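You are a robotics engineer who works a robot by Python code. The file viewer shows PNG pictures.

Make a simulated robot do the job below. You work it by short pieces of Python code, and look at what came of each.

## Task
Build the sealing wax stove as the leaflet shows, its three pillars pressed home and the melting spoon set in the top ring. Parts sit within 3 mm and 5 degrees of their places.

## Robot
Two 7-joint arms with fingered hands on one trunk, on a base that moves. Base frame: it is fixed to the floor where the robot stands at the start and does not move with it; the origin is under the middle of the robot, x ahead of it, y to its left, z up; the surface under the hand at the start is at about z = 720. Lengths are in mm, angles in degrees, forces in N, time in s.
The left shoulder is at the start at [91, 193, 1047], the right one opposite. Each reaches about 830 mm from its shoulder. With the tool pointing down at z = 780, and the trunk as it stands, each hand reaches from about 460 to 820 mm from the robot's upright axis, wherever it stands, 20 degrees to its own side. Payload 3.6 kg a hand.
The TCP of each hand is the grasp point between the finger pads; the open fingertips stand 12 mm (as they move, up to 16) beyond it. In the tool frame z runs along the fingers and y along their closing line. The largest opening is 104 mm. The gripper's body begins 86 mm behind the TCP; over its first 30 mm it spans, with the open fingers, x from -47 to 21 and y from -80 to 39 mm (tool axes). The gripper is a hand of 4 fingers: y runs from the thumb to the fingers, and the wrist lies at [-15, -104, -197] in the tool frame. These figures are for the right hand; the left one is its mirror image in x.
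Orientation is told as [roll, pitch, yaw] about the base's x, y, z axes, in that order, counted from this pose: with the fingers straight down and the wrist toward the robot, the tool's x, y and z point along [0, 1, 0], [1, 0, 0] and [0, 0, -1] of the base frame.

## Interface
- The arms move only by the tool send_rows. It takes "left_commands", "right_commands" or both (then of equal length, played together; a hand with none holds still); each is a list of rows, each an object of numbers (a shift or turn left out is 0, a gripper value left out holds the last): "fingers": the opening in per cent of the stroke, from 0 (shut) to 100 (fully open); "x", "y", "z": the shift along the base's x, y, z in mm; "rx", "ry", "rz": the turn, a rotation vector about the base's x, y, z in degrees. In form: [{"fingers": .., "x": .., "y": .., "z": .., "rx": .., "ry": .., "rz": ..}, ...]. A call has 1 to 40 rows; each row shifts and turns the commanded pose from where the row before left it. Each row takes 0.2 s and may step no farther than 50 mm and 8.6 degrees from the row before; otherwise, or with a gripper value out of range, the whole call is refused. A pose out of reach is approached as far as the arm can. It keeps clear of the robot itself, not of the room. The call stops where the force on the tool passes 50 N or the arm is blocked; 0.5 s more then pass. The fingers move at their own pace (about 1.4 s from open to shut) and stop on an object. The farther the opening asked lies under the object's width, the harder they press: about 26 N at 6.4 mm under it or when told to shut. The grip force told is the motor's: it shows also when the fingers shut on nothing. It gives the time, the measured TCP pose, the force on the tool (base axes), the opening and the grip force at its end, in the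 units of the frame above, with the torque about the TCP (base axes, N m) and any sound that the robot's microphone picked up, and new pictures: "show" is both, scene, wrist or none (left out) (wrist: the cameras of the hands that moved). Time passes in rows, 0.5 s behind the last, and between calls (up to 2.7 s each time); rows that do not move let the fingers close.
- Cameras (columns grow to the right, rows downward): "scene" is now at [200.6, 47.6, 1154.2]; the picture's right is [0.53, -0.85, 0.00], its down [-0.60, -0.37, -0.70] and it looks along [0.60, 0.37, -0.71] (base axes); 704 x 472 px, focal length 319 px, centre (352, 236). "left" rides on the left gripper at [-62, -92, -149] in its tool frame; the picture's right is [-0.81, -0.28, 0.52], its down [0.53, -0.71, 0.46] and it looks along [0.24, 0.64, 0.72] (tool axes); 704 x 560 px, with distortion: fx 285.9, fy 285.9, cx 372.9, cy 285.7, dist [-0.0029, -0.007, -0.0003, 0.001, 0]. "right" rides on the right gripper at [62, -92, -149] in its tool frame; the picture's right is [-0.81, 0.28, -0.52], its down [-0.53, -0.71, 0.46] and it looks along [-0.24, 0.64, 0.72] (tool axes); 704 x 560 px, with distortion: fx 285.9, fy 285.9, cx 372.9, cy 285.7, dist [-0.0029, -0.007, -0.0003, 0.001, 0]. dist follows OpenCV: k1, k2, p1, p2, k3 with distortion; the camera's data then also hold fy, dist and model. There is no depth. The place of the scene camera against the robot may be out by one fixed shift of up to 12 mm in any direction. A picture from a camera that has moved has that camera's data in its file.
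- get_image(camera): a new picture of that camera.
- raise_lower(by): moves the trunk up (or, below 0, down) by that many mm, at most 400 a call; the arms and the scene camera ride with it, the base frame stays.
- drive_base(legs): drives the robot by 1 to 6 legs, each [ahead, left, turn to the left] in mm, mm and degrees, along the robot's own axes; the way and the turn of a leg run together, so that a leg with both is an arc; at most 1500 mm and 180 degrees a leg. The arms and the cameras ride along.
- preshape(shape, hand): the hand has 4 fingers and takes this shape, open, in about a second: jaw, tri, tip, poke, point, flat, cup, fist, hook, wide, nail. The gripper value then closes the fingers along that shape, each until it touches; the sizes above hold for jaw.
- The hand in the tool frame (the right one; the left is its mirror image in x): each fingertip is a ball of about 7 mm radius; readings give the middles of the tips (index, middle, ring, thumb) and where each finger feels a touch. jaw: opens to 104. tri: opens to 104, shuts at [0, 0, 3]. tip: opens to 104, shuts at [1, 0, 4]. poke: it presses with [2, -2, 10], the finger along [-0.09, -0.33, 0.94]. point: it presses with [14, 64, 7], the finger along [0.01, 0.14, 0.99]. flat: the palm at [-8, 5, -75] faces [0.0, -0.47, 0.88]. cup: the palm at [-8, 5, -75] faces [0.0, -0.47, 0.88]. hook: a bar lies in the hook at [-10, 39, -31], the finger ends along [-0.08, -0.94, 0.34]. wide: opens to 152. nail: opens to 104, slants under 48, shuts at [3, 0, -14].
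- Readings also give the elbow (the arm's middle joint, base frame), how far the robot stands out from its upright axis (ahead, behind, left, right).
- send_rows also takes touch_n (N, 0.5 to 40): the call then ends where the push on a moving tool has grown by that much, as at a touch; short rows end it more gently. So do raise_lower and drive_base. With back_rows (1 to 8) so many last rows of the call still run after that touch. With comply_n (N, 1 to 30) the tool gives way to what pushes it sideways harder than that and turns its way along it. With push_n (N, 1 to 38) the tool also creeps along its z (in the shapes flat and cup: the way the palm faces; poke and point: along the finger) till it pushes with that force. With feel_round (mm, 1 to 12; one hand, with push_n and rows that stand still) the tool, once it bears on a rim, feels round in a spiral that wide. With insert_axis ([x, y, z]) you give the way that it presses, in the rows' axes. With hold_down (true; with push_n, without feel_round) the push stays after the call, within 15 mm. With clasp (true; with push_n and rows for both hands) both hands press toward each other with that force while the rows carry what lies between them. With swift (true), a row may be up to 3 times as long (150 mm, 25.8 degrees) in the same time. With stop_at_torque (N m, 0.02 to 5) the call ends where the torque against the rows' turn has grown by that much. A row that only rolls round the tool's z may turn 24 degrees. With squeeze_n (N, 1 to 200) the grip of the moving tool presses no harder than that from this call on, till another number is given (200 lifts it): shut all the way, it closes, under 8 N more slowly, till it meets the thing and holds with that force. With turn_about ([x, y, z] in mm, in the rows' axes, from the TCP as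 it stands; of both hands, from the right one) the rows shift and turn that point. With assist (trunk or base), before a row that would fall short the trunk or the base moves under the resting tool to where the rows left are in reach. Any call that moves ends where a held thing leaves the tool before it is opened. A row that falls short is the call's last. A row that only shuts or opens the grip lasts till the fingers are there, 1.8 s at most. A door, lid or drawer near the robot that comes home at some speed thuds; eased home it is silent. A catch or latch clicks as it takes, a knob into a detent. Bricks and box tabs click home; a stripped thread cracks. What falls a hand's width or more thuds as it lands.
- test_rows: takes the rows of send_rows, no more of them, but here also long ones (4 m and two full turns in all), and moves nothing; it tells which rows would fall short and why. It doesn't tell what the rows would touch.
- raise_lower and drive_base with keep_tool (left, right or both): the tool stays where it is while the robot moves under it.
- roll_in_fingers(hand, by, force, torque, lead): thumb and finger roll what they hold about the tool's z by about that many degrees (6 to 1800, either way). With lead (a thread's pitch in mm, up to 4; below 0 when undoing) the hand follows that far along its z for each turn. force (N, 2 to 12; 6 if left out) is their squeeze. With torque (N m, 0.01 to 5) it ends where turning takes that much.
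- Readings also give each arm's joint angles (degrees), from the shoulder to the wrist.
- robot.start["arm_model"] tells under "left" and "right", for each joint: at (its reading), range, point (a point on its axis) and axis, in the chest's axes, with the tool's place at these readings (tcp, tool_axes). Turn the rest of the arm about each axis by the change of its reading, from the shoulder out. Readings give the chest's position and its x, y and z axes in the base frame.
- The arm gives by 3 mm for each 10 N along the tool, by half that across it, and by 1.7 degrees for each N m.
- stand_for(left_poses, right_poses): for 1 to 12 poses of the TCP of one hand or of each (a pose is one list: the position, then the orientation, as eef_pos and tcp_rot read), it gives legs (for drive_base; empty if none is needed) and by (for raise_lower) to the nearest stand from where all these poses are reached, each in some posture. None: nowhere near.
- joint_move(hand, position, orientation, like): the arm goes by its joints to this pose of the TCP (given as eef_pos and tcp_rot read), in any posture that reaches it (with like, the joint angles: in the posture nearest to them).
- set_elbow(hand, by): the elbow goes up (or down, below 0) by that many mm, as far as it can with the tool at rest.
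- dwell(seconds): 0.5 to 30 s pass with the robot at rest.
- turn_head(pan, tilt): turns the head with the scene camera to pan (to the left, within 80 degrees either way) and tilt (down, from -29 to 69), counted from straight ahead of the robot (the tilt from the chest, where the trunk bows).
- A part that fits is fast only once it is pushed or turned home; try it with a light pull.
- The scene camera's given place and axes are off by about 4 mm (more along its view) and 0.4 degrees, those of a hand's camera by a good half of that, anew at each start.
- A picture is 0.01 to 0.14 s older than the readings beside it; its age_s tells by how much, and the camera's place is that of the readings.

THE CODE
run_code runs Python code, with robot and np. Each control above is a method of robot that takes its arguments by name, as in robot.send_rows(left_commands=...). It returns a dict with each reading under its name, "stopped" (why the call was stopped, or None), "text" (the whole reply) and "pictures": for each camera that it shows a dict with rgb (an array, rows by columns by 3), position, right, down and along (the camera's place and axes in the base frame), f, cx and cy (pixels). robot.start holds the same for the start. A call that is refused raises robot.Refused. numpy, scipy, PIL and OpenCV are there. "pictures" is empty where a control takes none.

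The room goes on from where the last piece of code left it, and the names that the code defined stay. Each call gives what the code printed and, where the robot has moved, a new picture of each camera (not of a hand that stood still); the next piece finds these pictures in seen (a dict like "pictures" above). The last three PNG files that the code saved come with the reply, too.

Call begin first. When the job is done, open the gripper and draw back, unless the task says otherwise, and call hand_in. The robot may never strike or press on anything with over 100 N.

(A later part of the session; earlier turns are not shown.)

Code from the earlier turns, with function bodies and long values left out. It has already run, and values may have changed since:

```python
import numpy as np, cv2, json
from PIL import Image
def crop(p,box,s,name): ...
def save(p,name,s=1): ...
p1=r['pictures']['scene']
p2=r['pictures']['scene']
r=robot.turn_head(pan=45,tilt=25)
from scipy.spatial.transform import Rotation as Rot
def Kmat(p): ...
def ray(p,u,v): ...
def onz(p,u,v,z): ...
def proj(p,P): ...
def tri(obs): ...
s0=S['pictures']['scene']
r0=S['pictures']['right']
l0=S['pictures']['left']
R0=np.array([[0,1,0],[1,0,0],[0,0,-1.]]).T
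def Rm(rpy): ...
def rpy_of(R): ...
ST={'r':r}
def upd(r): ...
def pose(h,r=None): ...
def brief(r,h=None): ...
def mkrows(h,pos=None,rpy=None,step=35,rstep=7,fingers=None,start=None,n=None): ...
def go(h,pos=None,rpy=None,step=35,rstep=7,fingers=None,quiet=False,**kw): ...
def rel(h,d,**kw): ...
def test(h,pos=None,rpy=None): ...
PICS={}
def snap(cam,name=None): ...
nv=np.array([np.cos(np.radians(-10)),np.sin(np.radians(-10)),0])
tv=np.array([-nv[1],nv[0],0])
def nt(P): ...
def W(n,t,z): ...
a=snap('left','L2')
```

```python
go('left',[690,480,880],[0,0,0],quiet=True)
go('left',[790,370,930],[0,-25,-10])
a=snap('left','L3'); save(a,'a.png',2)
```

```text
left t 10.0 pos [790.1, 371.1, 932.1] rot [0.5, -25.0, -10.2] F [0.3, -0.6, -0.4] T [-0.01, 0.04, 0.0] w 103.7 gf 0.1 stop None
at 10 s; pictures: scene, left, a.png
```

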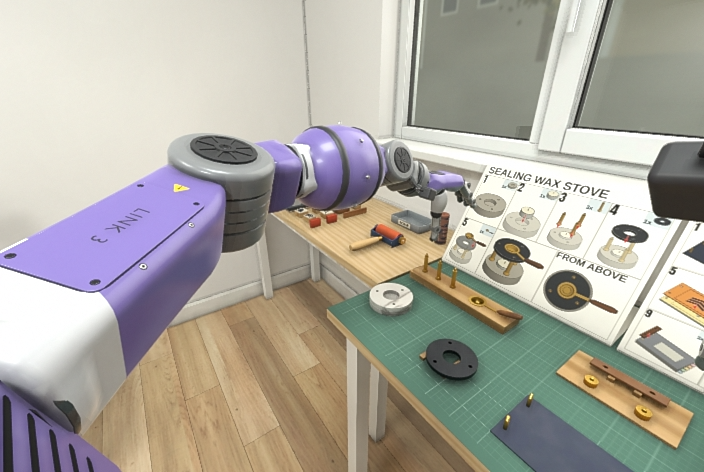

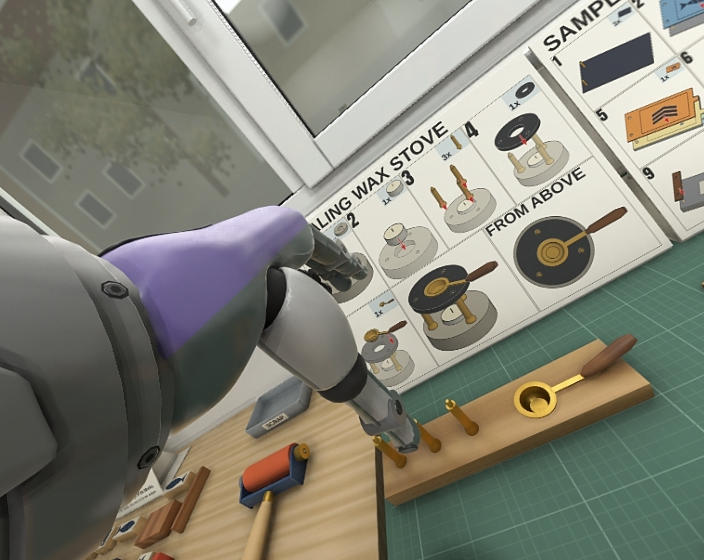

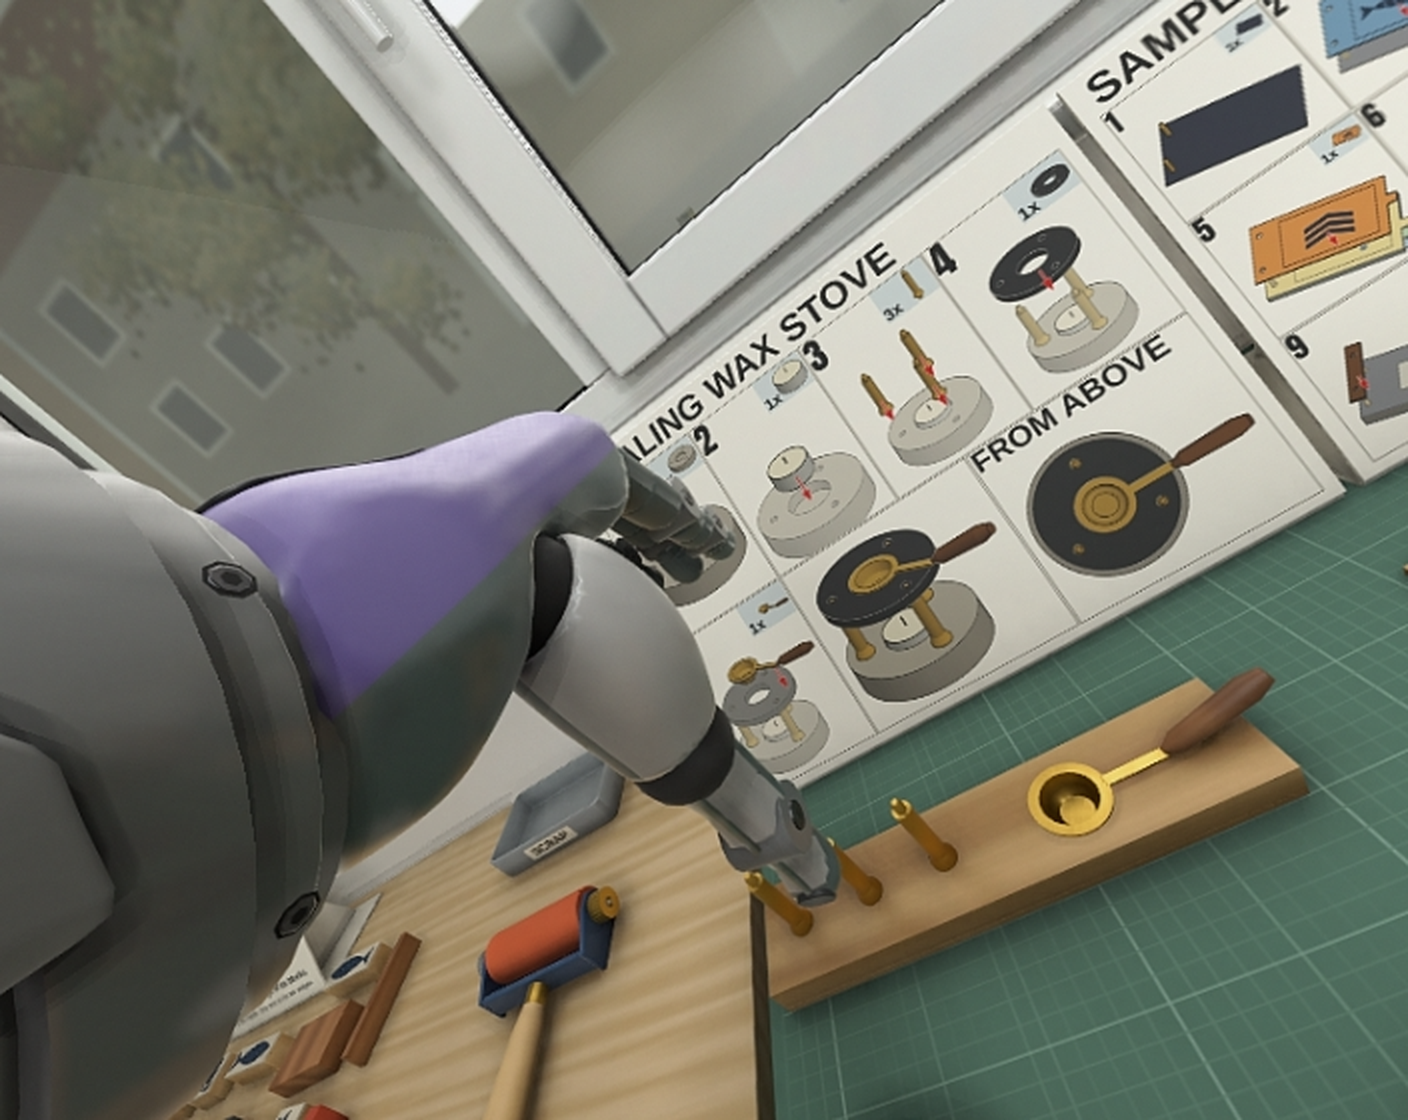

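```python
L1,L2,L3=PICS['L1'],PICS['L2'],PICS['L3']
BR,e=tri([(L3,1345/2,492/2),(L1,1267/2,45/2),(l0,508,65)]);print(BR,e)
BL,e=tri([(L2,724/2,360/2),(L1,727/2,378/2),(l0,354,168)]);print(BL,e)
TR,e=tri([(L3,1057/2,95/2),(r0,443,92),(s0,290+1210/4,125/4)]);print(TR,e)
def rectify(p,O,ex,ey,w,h,s):
    U,V=np.meshgrid(np.arange(int(w*s))/s,np.arange(int(h*s))/s)
    P=O+U.reshape(-1,1)*ex+V.reshape(-1,1)*ey
    uv=proj(p,P).astype(np.float32).reshape(U.shape+(2,))
    return cv2.remap(p['rgb'],uv[...,0],uv[...,1],cv2.INTER_CUBIC)
ex=(BR-BL);wd=np.linalg.norm(ex);ex/=wd
ey=BR-TR; ey-=ex*(ey@ex); ht=np.linalg.norm(ey); ey/=ht
print(wd,ht,ex,ey)
im=rectify(L3,BL-ey*ht,ex,ey,wd,ht,3.2); Image.fromarray(im).save('a.png')
for nm,uv1,uv2 in [('h1',(841,521),(878,555)),('h2',(914,573),(995,639)),('h3',(812,613),(839,691))]:
    print(nm,tri([(L1,uv1[0]/2-.25,uv1[1]/2-.25),(L2,uv2[0]/2-.25,uv2[1]/2-.25)]))
def top(p,c,z,w=140,s=6):
    # top view: picture up=+x, picture left=+y
    return rectify(p,np.array([c[0]+w/2,c[1]+w/2,z]),np.array([0,-1,0.]),np.array([-1,0,0.]),w,w,s)
Image.fromarray(np.hstack([top(L1,(707,452),744),top(L2,(707,452),744)])).save('b.png')
```

```text
[868.3  93.1 755.5] [4.5, 3.4, 2.8]
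[902.2 466.5 769.2] [1.6, 1.5, 1.0]
[1038.4   29.2  988.5] [1.4, 7.6, 8.9]
375.2256146072687 292.79224899277494 [-0.1 -1.  -0. ] [-0.6  0.1 -0.8]
h1 (array([738.2, 449.9, 751.5]), [0.6, 0.6])
h2 (array([685. , 431.1, 746.3]), [0.5, 0.5])
h3 (array([694.6, 488.8, 750.4]), [0.3, 0.3])
at 10 s; pictures: a.png, b.png
```

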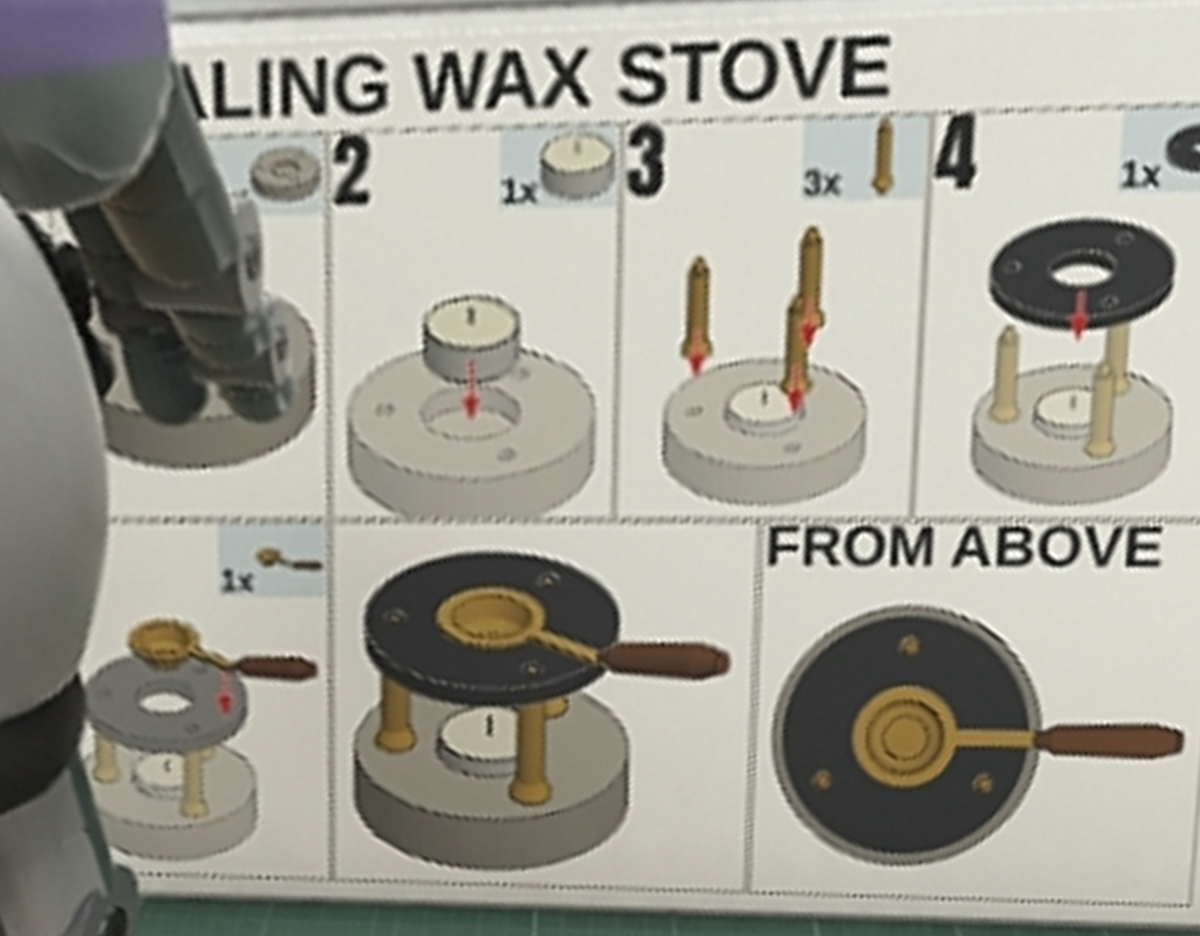

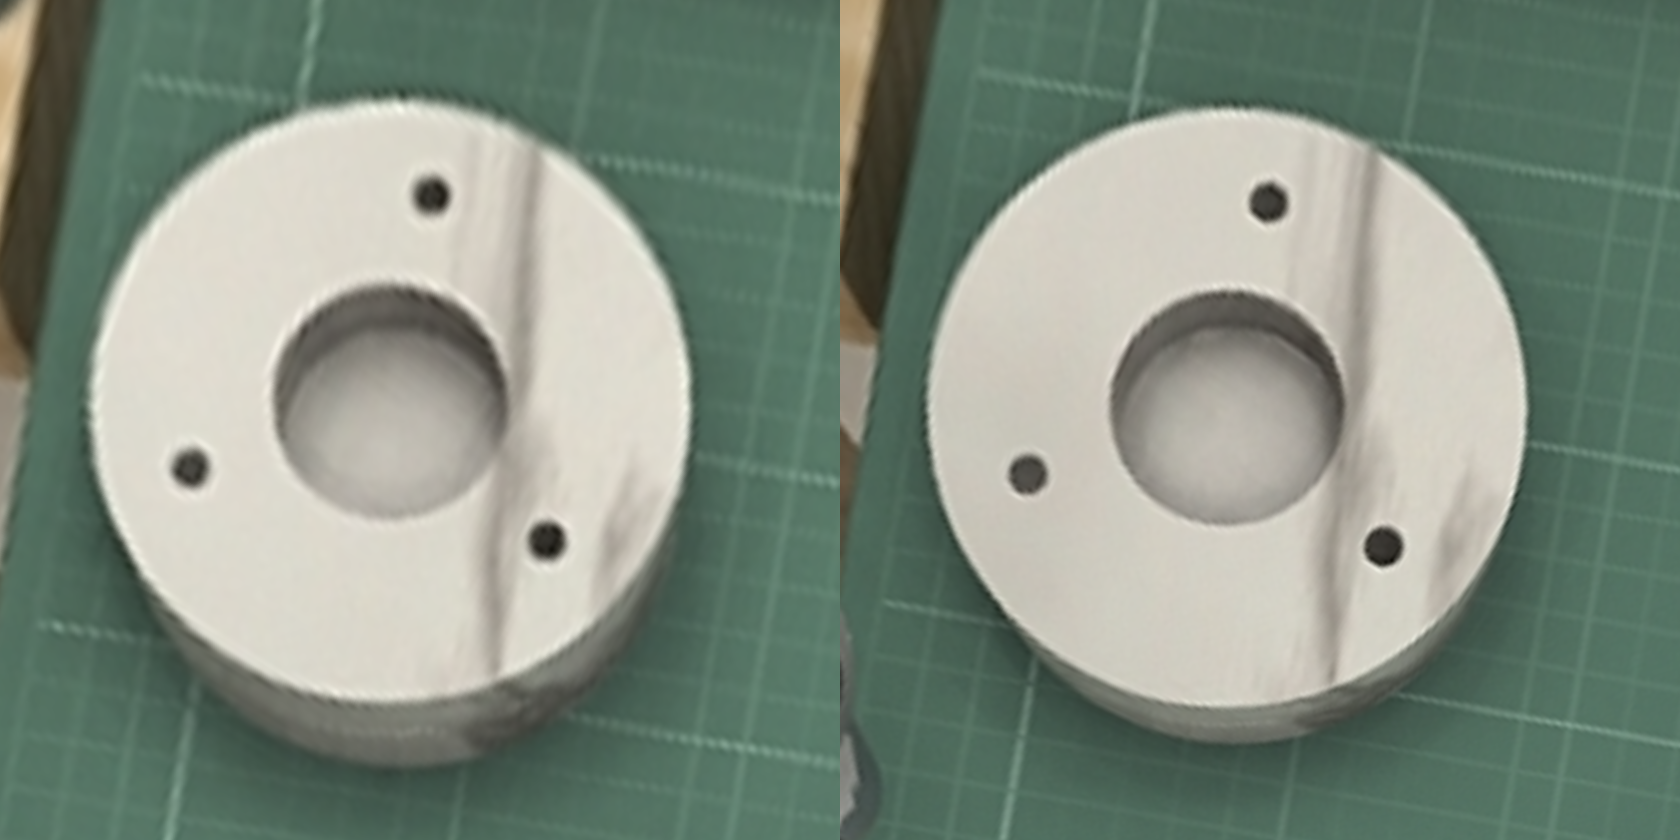

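```python
go('left',[450,400,960],[0,0,0])
def drive_to(P,hd,**kw):
    x,y,h=ST['r']['robot x, y, heading']
    d=np.array(P[:2])-[x,y]; c,s=np.cos(np.radians(h)),np.sin(np.radians(h))
    a,l=c*d[0]+s*d[1],-s*d[0]+c*d[1]
    legs=[[float(a),float(l),0.]]
    if abs(hd-h)>0.8: legs.append([0.,0.,float(hd-h)])
    r=upd(robot.drive_base(legs=legs,**kw)); print(r['robot x, y, heading'],r['stopped'],r['stands out']); return r
r=drive_to(W(110,-150,0),-10); brief(r)
r=upd(robot.turn_head(pan=-15,tilt=40))
```

```text
left t 12.6 pos [453.6, 396.7, 960.4] rot [-0.4, -0.2, 0.0] F [0.0, 0.4, 0.0] T [0.0, -0.01, -0.02] w 103.7 gf 0.1 stop None
[82.7, -169.7, -9.8] None [546.0, 288.0, 544.0, 332.0]
left t 15.5 pos [598.1, 144.7, 960.4] rot [-0.4, -0.2, -10.0] F [-0.2, 0.4, 0.0] T [-0.02, -0.01, 0.01] w 103.7 gf 0.1 stop None
right t 15.5 pos [548.4, -240.1, 989.7] rot [0.0, 0.0, -10.0] F [0.2, 0.2, -0.5] T [0.01, -0.02, 0.02] w 103.4 gf 0.0 stop None
at 17 s; pictures: scene, right, left
```

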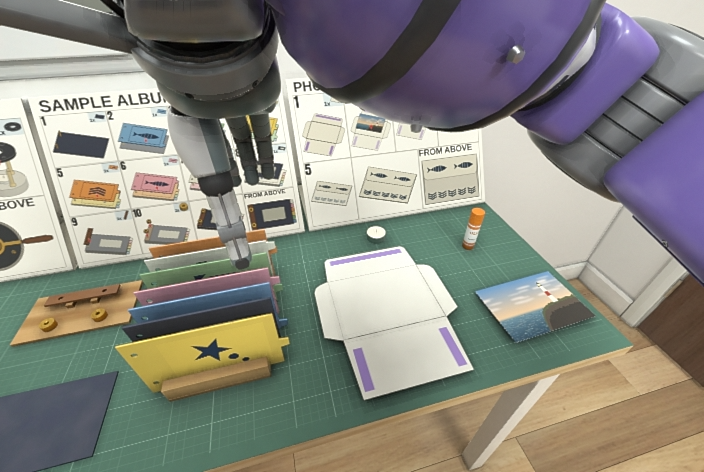

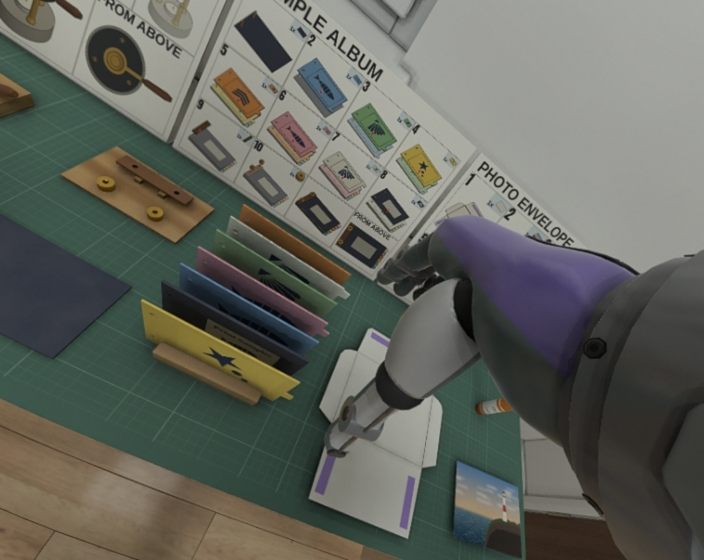

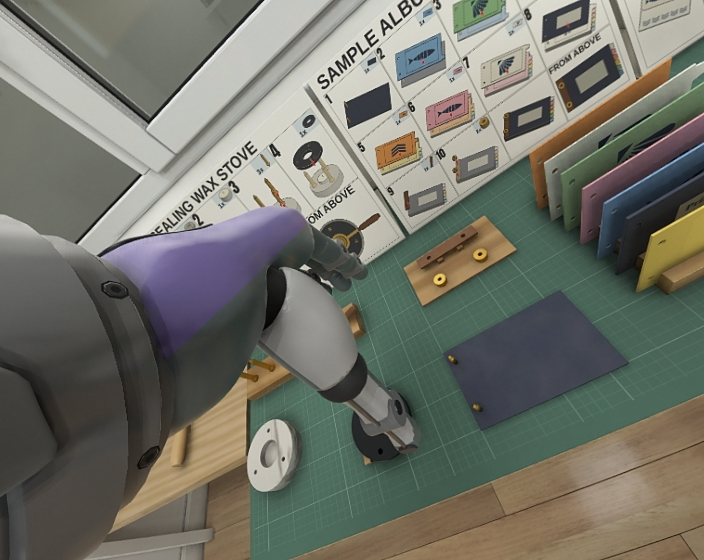

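```python
sc=seen['scene']
print(nt(onz(sc,375,232,735)),nt(onz(sc,305,233,720)),nt(onz(sc,485,202,720)), nt(tri([(sc,375,232),(p1,859/2,383/2),(p2,1265/2,555/2)])[0]))
print('files top',nt(tri([(sc,116,345),(seen['right'],141,300)])[0]),nt(tri([(sc,265,229),(seen['right'],349,275)])[0]))
r=upd(robot.preshape(shape='tri',hand='right')); print(r['right_fingertips'],r['right_grip_width'])
test('right',W(730,-400,880),[0,0,0])
go('right',W(650,-380,960),[0,0,0],quiet=True)
r=go('right',W(730,-400,860),[0,0,0],fingers=55)
r=upd(robot.dwell(seconds=1));print(r['right_fingertips'],r['right_grip_width'],r['right_joint angles'],r['right_elbow'])
a=snap('right','T1'); save(a,'a.png',2)
```

```text
[ 820.  -359.4  735. ] [ 873.3 -216.7  720. ] [ 879.  -665.4  720. ] [ 788.5 -348.4  760.2]
files top [586.2  23.9 839.3] [ 750.7 -143.9  839.5]
[[8.1, 58.9, 2.7], [-8.9, 58.9, 4.6], [-24.6, -8.1, -51.6], [0.0, -60.5, 2.2]] 101.9
every row is in reach
right fingertips at the last pose, as now bent (base frame): [[708.0, -512.0, 877.0], [709.0, -529.0, 876.0], [642.0, -545.0, 931.0], [590.0, -520.0, 878.0]]
right t 21.5 pos [650.6, -516.2, 859.1] rot [0.0, 0.0, -0.3] F [0.1, -0.3, -0.5] T [-0.02, -0.01, 0.0] w 55.8 gf 0.0 stop None
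[[9.0, 36.2, 3.6], [-8.9, 35.1, 3.8], [-24.6, -6.2, -55.5], [0.4, -36.5, 2.7]] 56.2 [110.6, 56.4, -68.9, 98.7, 63.8, -68.0, 32.8] [286.0, -648.7, 1011.7]
at 23 s; pictures: scene, right, a.png
```

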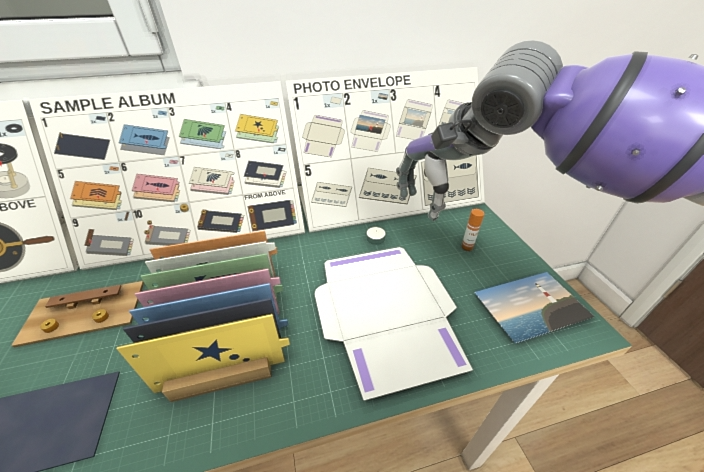

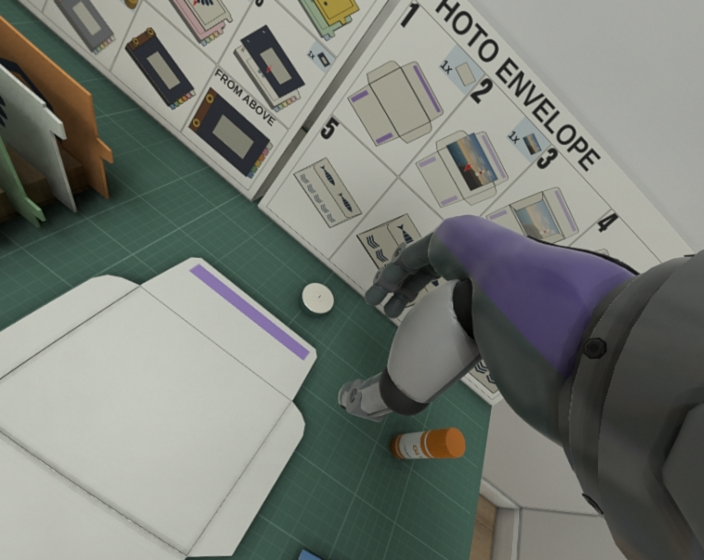

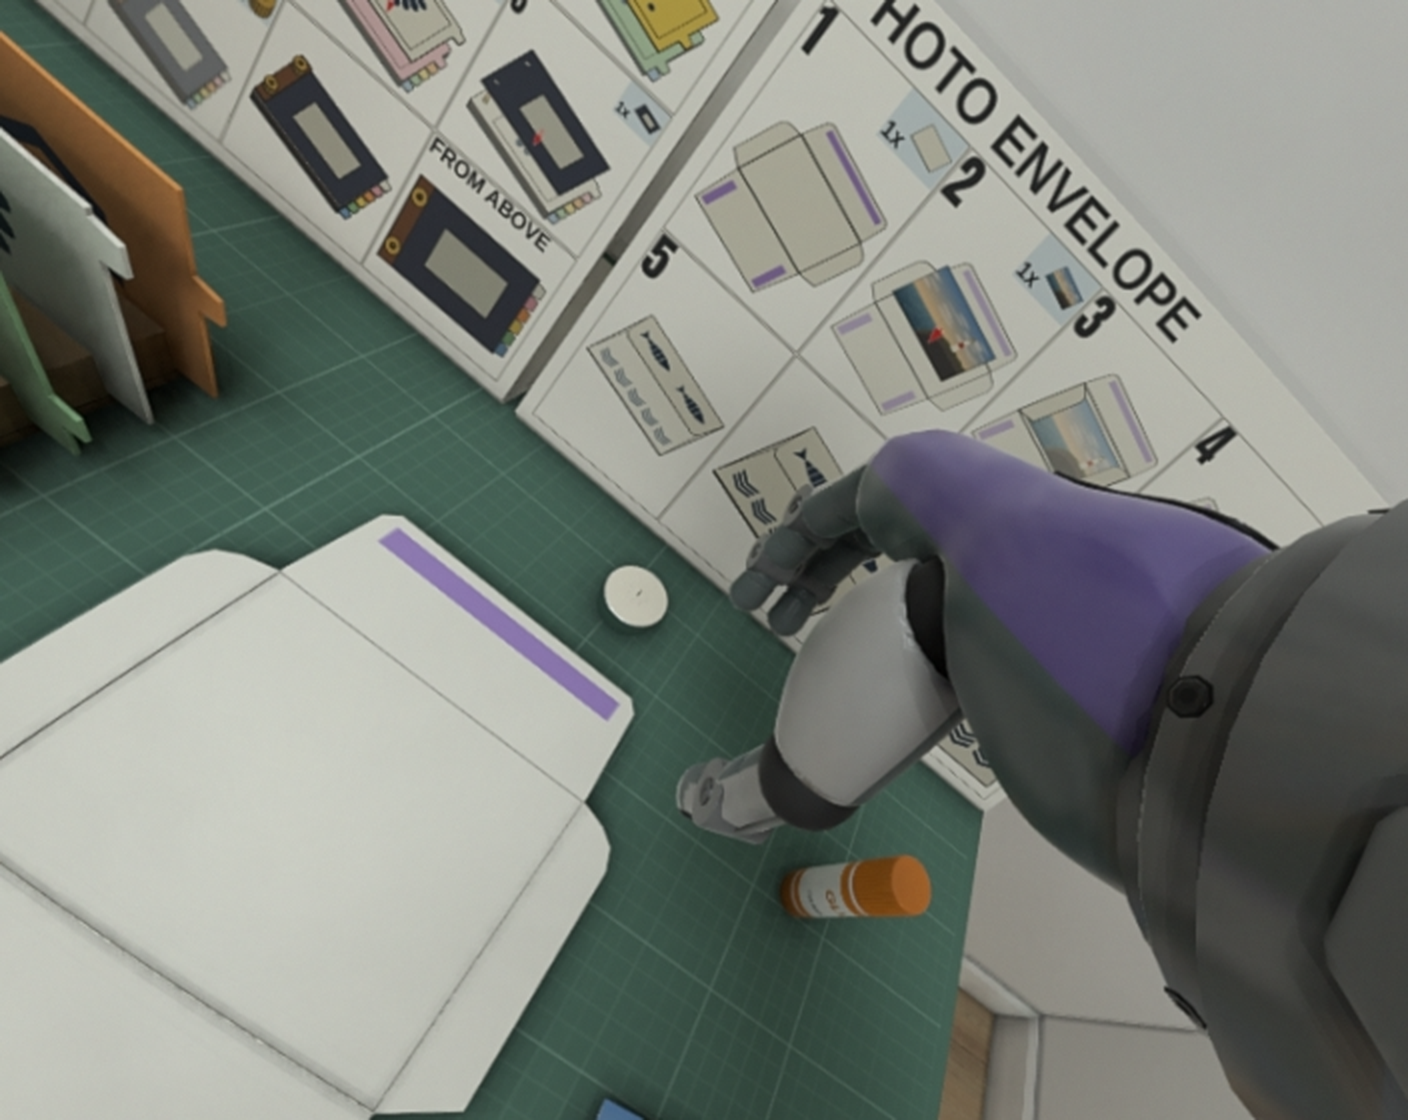

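```python
T1=PICS['T1']
print(tri([(sc,375,232),(T1,636/2-.25,596/2-.25)]), nt(onz(T1,318,298,736)), nt(onz(T1,518/2,412/2,721)), nt(onz(T1,985/2,812/2,721)))
def go(h,pos=None,rpy=None,step=30,rstep=6,fingers=None,quiet=False,settle=3,fix=False,**kw):
    rows=mkrows(h,pos,rpy,step,rstep,fingers)
    if settle and 'touch_n' not in kw: rows+=[{'x':0.}]*settle
    for i in range(0,len(rows),40):
        r=upd(robot.send_rows(**{h+'_commands':rows[i:i+40]},**kw))
        if r['stopped']: break
    if fix and not r['stopped']:
        p,R=pose(h)
        e=0 if pos is None else np.linalg.norm(np.array(pos)-p); er=0 if rpy is None else np.degrees(Rot.from_matrix(Rm(rpy)@R.T).magnitude())
        if e>0.4 or er>0.3: return go(h,pos,rpy,step,rstep,None,quiet,settle,False,**kw)
    if not quiet: brief(r,h)
    return r
test('right',W(810,-365,735),[0,0,40])
print(W(800,-375,800))
r=go('right',W(800,-375,800),[0,0,40]);print(r['right_joint angles'],r['right_elbow'])
a=snap('right','T2'); save(a,'a.png',2)
```

```text
(array([ 737.3, -491.3,  742.9]), [0.4, 0.4]) [ 816.4 -356.   736. ] [ 876.8 -226.   721. ] [ 874.3 -648.2  721. ]
every row is in reach
right fingertips at the last pose, as now bent (base frame): [[756.0, -474.0, 731.0], [766.0, -489.0, 731.0], [745.0, -528.0, 790.0], [706.0, -527.0, 732.0]]
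[ 722.7 -508.2  800. ]
right t 24.7 pos [722.9, -513.4, 798.1] rot [0.1, -0.1, 40.0] F [-0.5, 0.3, -0.4] T [-0.03, 0.01, -0.01] w 56.2 gf 0.0 stop None
[108.8, 37.3, -65.7, 54.9, 94.3, -64.1, -40.4] [362.4, -586.4, 985.8]
at 25 s; pictures: scene, right, a.png
```

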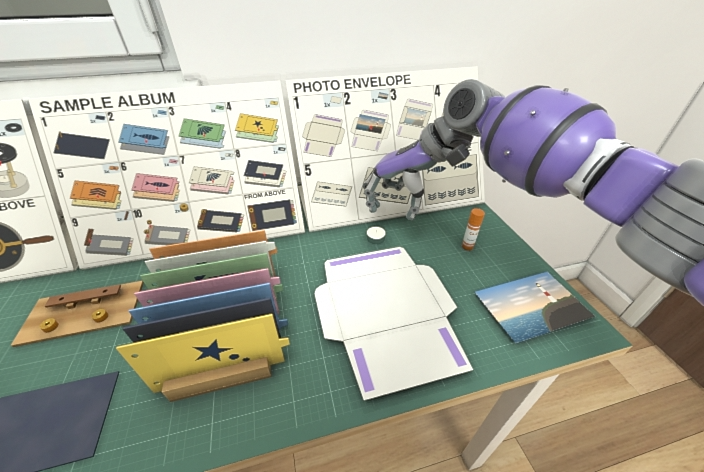

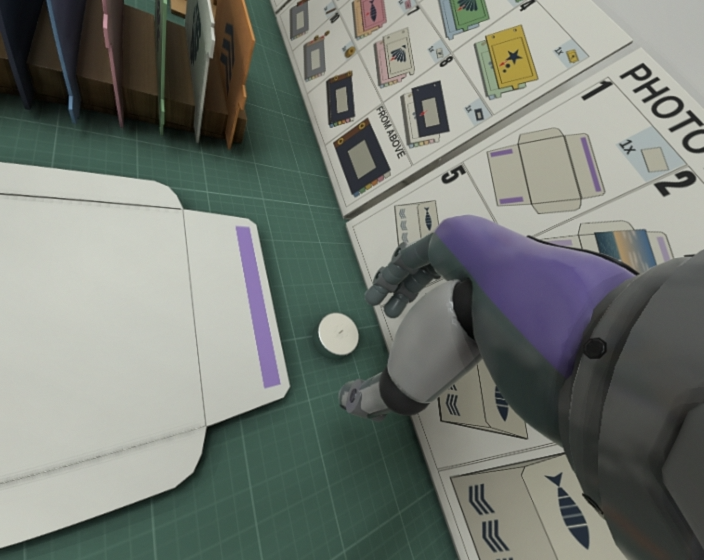

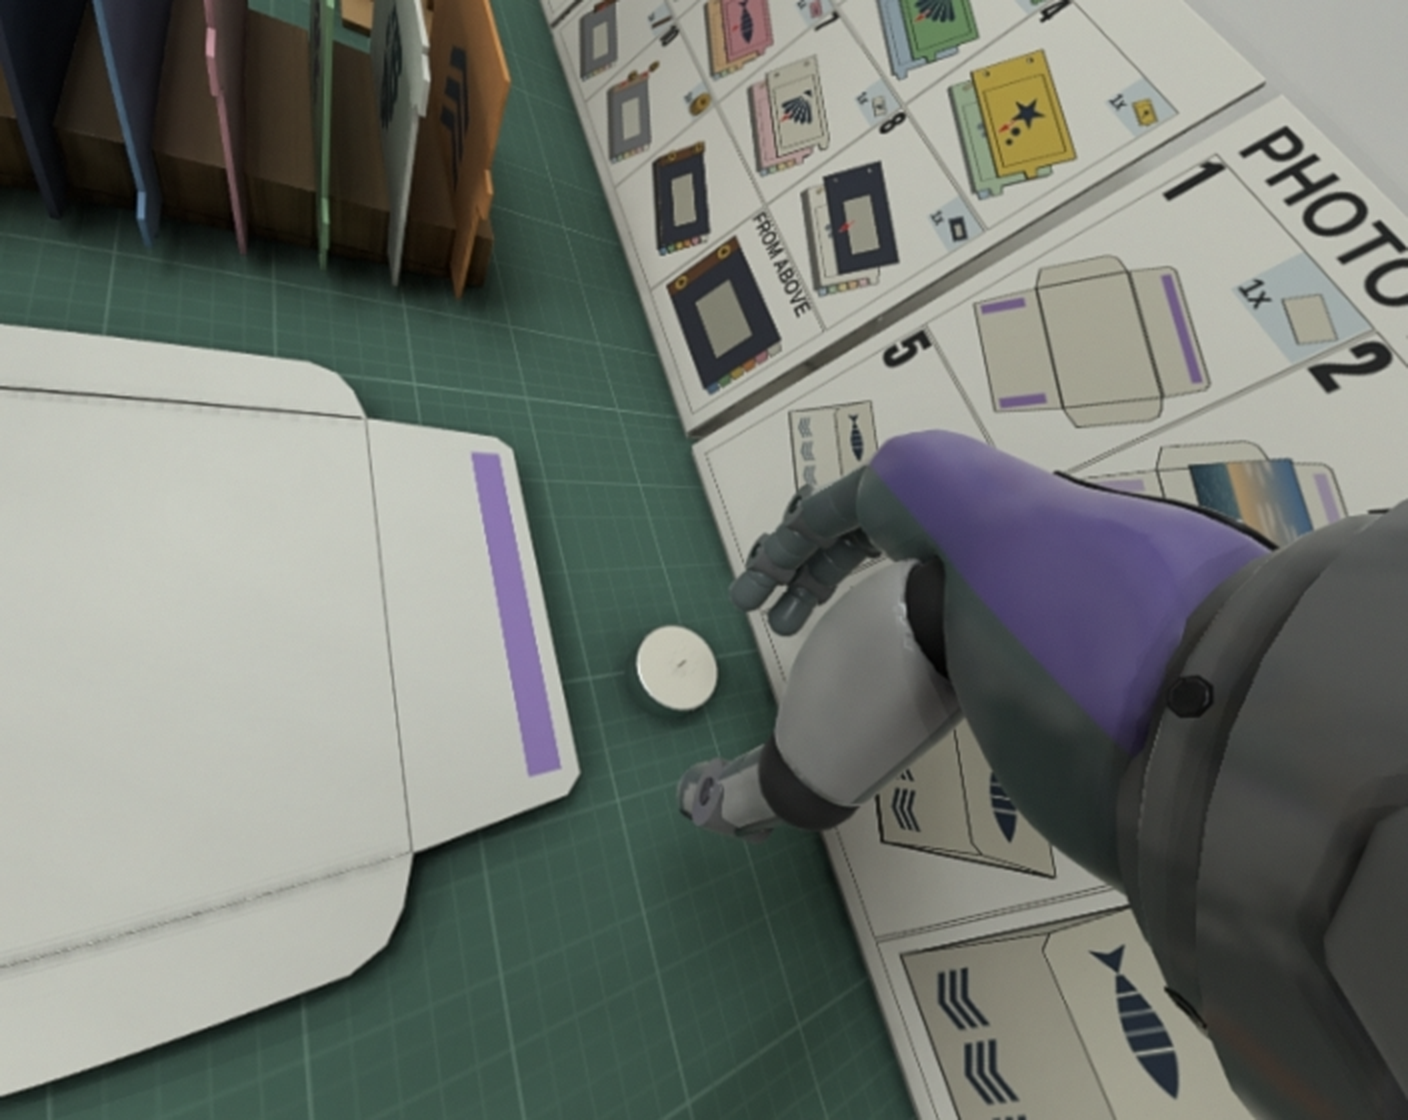

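```python
print(T1['read']['right_eef_pos'],T1['position'],pose('right',T1['read'])[0]+pose('right',T1['read'])[1]@np.array([62,-92,-149]))
T2=PICS['T2']
print(tri([(T2,677/2-.25,668/2-.25),(T1,636/2-.25,596/2-.25)]))
r=upd(robot.dwell(seconds=1));brief(r,'right')
go('right',W(800,-375,800),[0,0,40])
go('right',W(812,-356,780),[0,0,40])
a=snap('right','T3')
Image.fromarray(np.hstack([top(p,(740,-493),738,w=80,s=6) for p in (T1,T2,a)])).save('b.png')
```

```text
[650.3, -516.4, 859.3] [ 559.9 -454.7 1009.1] [ 558.4 -453.7 1008. ]
(array([ 741.4, -491.8,  737.3]), [0.0, 0.0])
right t 25.7 pos [722.8, -513.3, 798.3] rot [0.1, -0.1, 40.0] F [-0.4, 0.7, 0.2] T [0.0, 0.04, -0.04] w 56.2 gf 0.0 stop None
right t 26.6 pos [722.4, -507.5, 800.3] rot [0.1, -0.2, 39.9] F [-1.0, 0.2, 0.4] T [0.01, -0.02, 0.0] w 56.2 gf 0.0 stop None
right t 27.7 pos [738.0, -492.1, 781.8] rot [-0.1, 0.5, 40.0] F [-0.1, -0.1, -0.1] T [0.0, -0.04, -0.02] w 56.2 gf 0.0 stop None
at 28 s; pictures: scene, right, b.png
```

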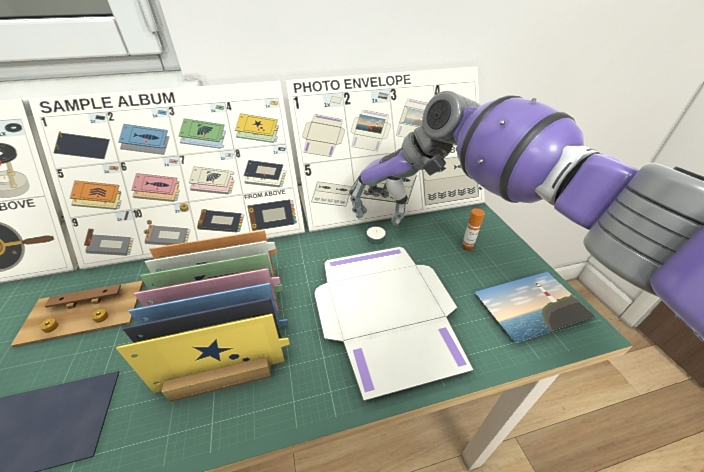

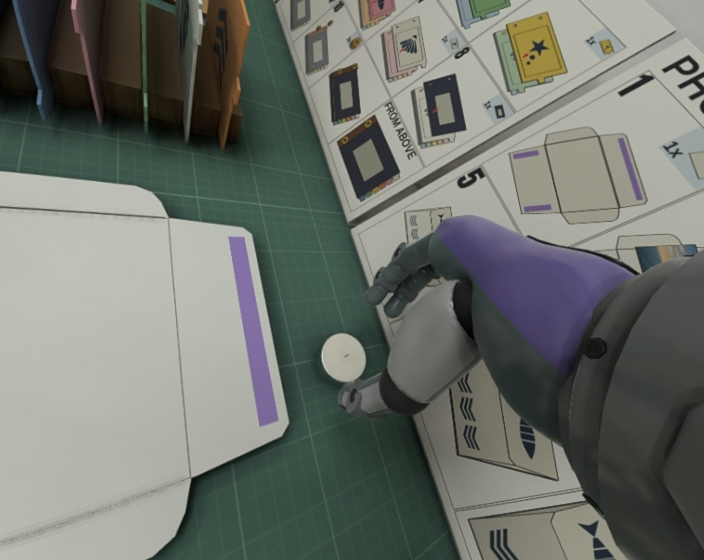

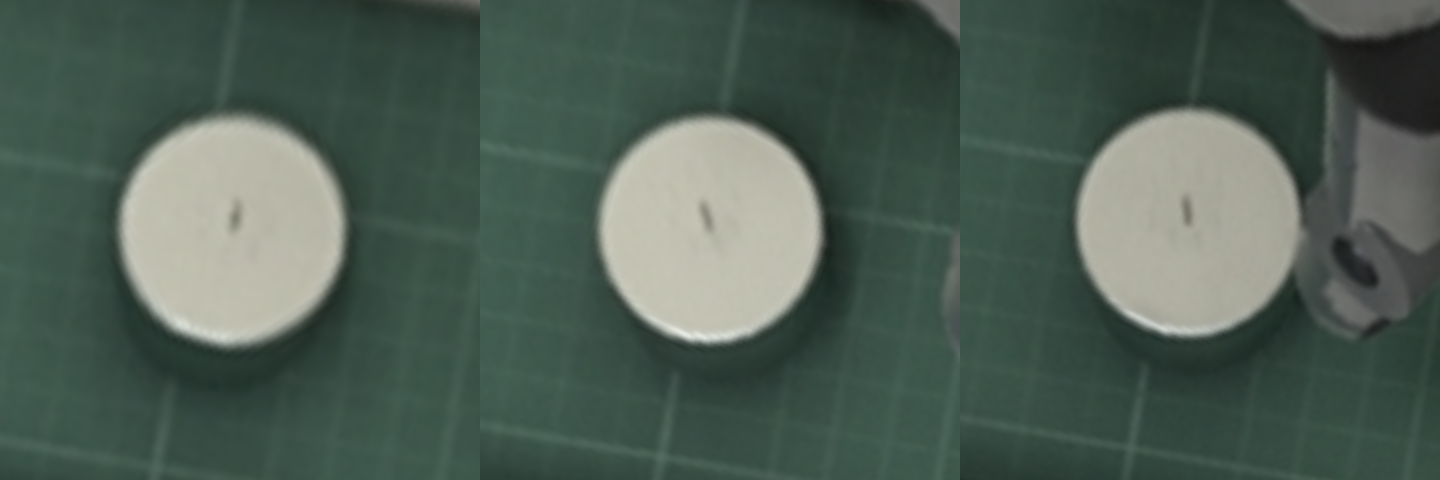

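```python
go('right',[742.3,-491.5,752],[0,0,40],fix=True)
r=go('right',[742.3,-491.5,728],[0,0,40],step=2,touch_n=2)
print(r['text'])
a=snap('right','T4'); crop(a,(250,250,500,480),4,'a.png')
```

```text
right t 29.7 pos [741.9, -494.5, 752.3] rot [0.1, -0.1, 40.0] F [0.6, 0.2, 0.1] T [0.02, 0.0, 0.01] w 56.2 gf 0.0 stop None
right t 32.8 pos [740.6, -492.1, 733.2] rot [0.1, -0.1, 40.0] F [-0.2, 0.0, 0.6] T [-0.01, -0.06, -0.01] w 56.4 gf 0.1 stop stopped in row 13 (right hand): the force on the tool changed by as much as was asked; the commanded pose now lies on the row's line, as far along as the tool got
time: 32.8
left_eef_pos: [598.2, 144.3, 960.4]
left_tcp_rot: [-0.4, -0.2, -10.1]
left_ft_force: [-0.2, 0.6, 0.3]
left_ft_torque: [0.0, 0.02, 0.0]
left_grip_width: 103.7
left_gripper_force: 0.0
left_shape: jaw
left_fingertips: [[-6.9, 57.5, 2.5], [11.5, 59.0, 3.7], [28.5, 60.1, -0.3], [0.4, -59.1, 2.3]]
left_joint angles: [56.4, 118.5, -19.4, 118.8, 101.6, -45.8, 23.3]
left_elbow: [228.1, 283.9, 1189.6]
right_eef_pos: [740.6, -492.1, 733.2]
right_tcp_rot: [0.1, -0.1, 40.0]
right_ft_force: [-0.2, 0.0, 0.6]
right_ft_torque: [-0.01, -0.06, -0.01]
right_grip_width: 56.4
right_gripper_force: 0.1
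right_shape: tri
right_fingertips: [[9.0, 36.2, 3.6], [-8.8, 35.3, 4.2], [-24.6, -6.2, -55.5], [0.4, -36.5, 2.7]]
right_touch: [-, [-13.3, 35.1, 12.0], -, -]
right_joint angles: [104.1, 29.0, -64.3, 43.5, 92.8, -58.9, -47.0]
right_elbow: [384.3, -549.1, 960.9]
right joints allow a turn about the tool's z of: [130.0, -10.0]
trunk travel left (down, up): [-278.0, 258.0]
robot x, y, heading: [82.7, -169.8, -9.8]
stands out: [761.0, 288.0, 544.0, 404.0]
chest position: [156.1, -183.4, 1061.0]
chest axes: [[0.8034, -0.1408, -0.5786], [0.1726, 0.985, 0.0], [0.5699, -0.0998, 0.8156]]
head pan, tilt: [-14.9, 40.1]
stopped in row 13 (right hand): the force on the tool changed by as much as was asked; the commanded pose now lies on the row's line, as far along as the tool got
at 33 s; pictures: scene, right, a.png
```

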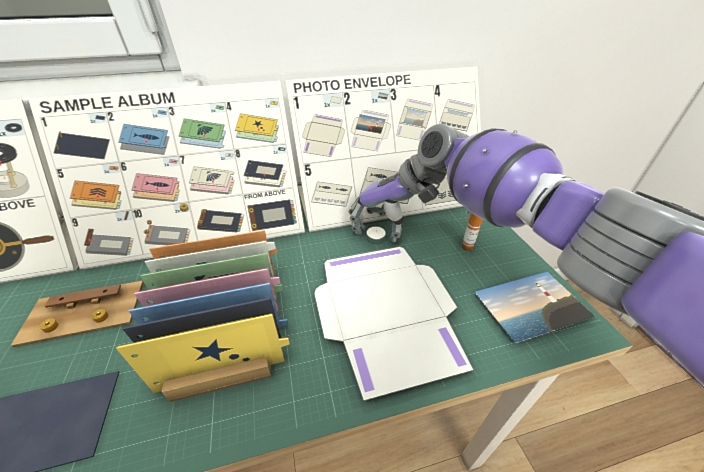

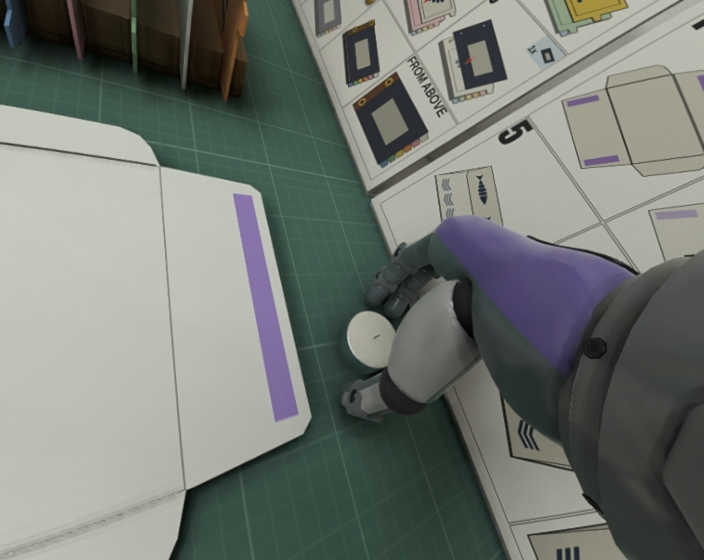

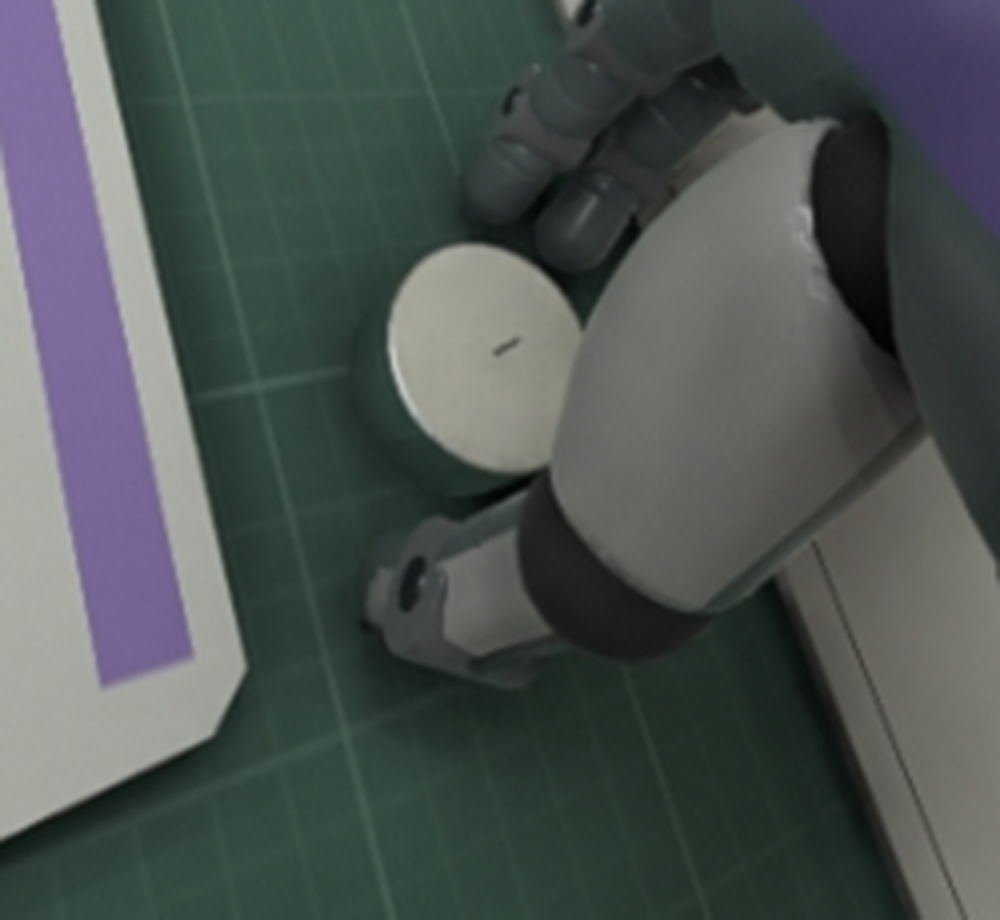

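```python
rel('right',[1.2,0.4,2.3])
r=upd(robot.send_rows(right_commands=[{'fingers':0},{'x':0},{'x':0},{'x':0}],squeeze_n=7))
brief(r,'right');print(r['right_fingertips'],r.get('right_touch'))
a=snap('right','T5'); crop(a,(250,250,500,480),4,'a.png')
```

```text
right t 33.6 pos [743.8, -489.9, 733.7] rot [0.1, -0.1, 40.0] F [0.1, 0.1, 0.8] T [-0.01, -0.02, 0.0] w 56.8 gf 0.1 stop None
right t 35.7 pos [743.7, -490.0, 733.6] rot [0.1, -0.1, 40.0] F [-0.5, -0.8, 0.0] T [0.0, 0.01, -0.04] w 31.6 gf 5.6 stop None
[[8.7, 22.4, 4.2], [-8.9, 20.0, 3.6], [-25.0, -6.3, -61.8], [0.4, -24.2, 2.8]] [[8.6, 16.8, 4.2], [-6.5, 14.9, 3.1], None, [-0.9, -18.8, 2.5]]
at 36 s; pictures: scene, right, a.png
```

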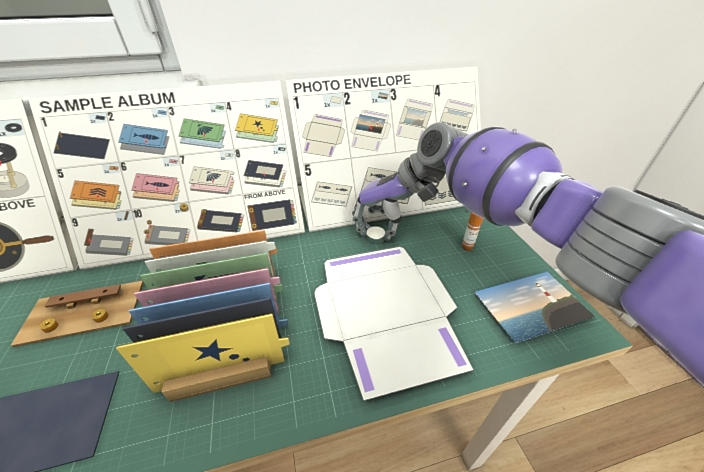

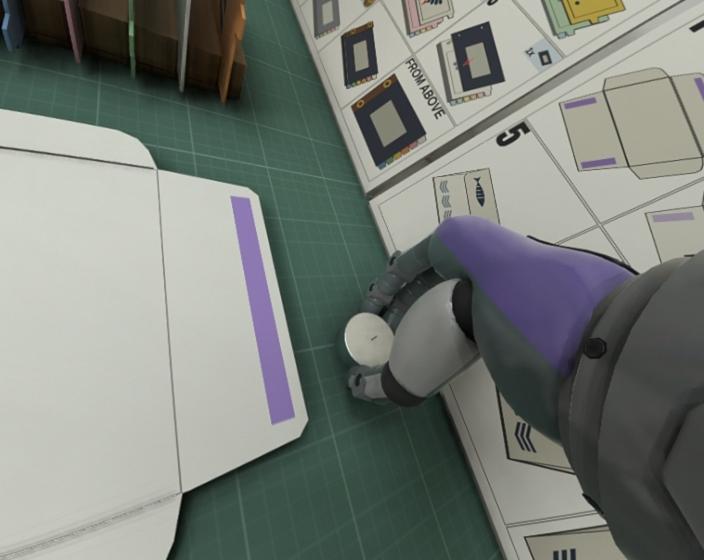

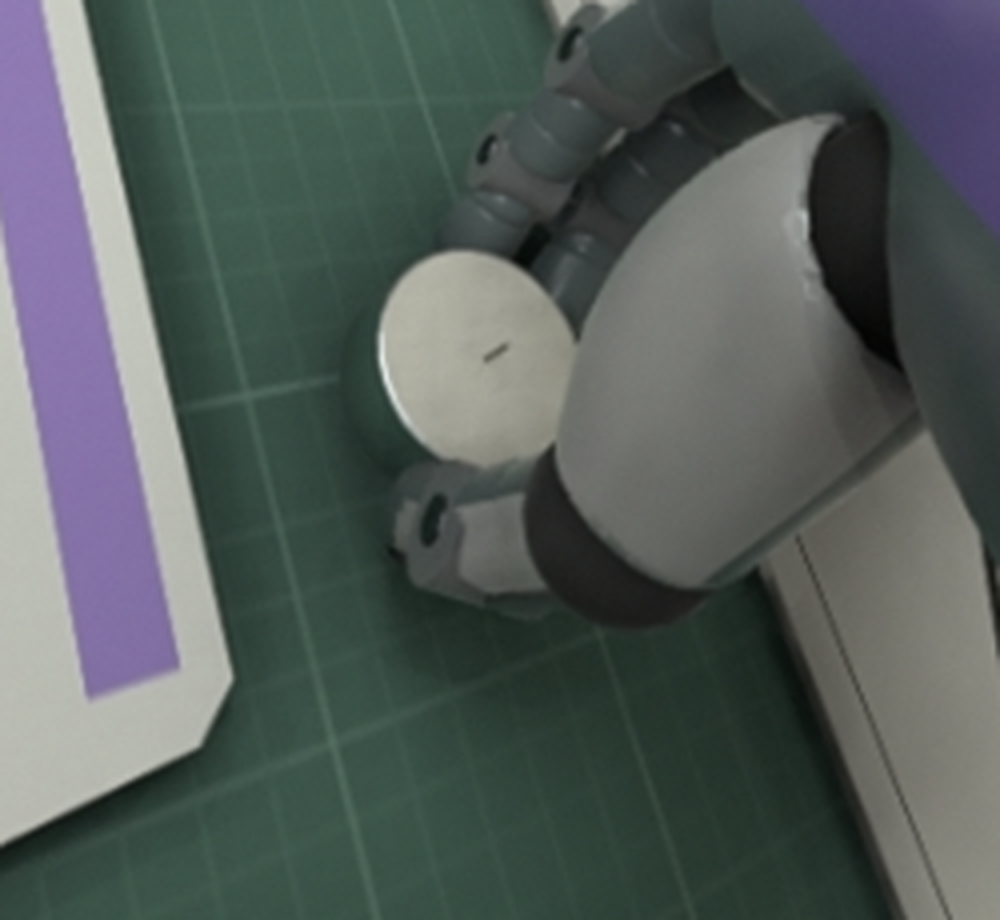

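```python
r=upd(robot.send_rows(right_commands=[{'fingers':46},{'x':0},{'x':0}]));brief(r,'right')
r=upd(robot.send_rows(right_commands=[{'z':1.5,'x':-0.5,'y':-0.5},{'z':1.5}]+[{'x':0}]*3));brief(r,'right')
r=upd(robot.dwell(seconds=1));brief(r,'right')
```

```text
right t 37.5 pos [743.8, -490.0, 733.7] rot [0.1, -0.1, 40.0] F [-0.5, 0.1, 0.5] T [-0.01, 0.01, 0.02] w 46.6 gf 0.1 stop None
right t 38.6 pos [742.9, -490.7, 736.5] rot [0.1, -0.1, 40.0] F [0.4, 0.4, -0.3] T [0.01, 0.0, 0.02] w 46.6 gf 0.0 stop None
right t 39.6 pos [743.0, -490.6, 736.4] rot [0.1, -0.1, 40.0] F [-0.1, -0.3, -0.7] T [0.01, 0.01, 0.01] w 46.6 gf 0.1 stop None
at 40 s; pictures: scene, right
```

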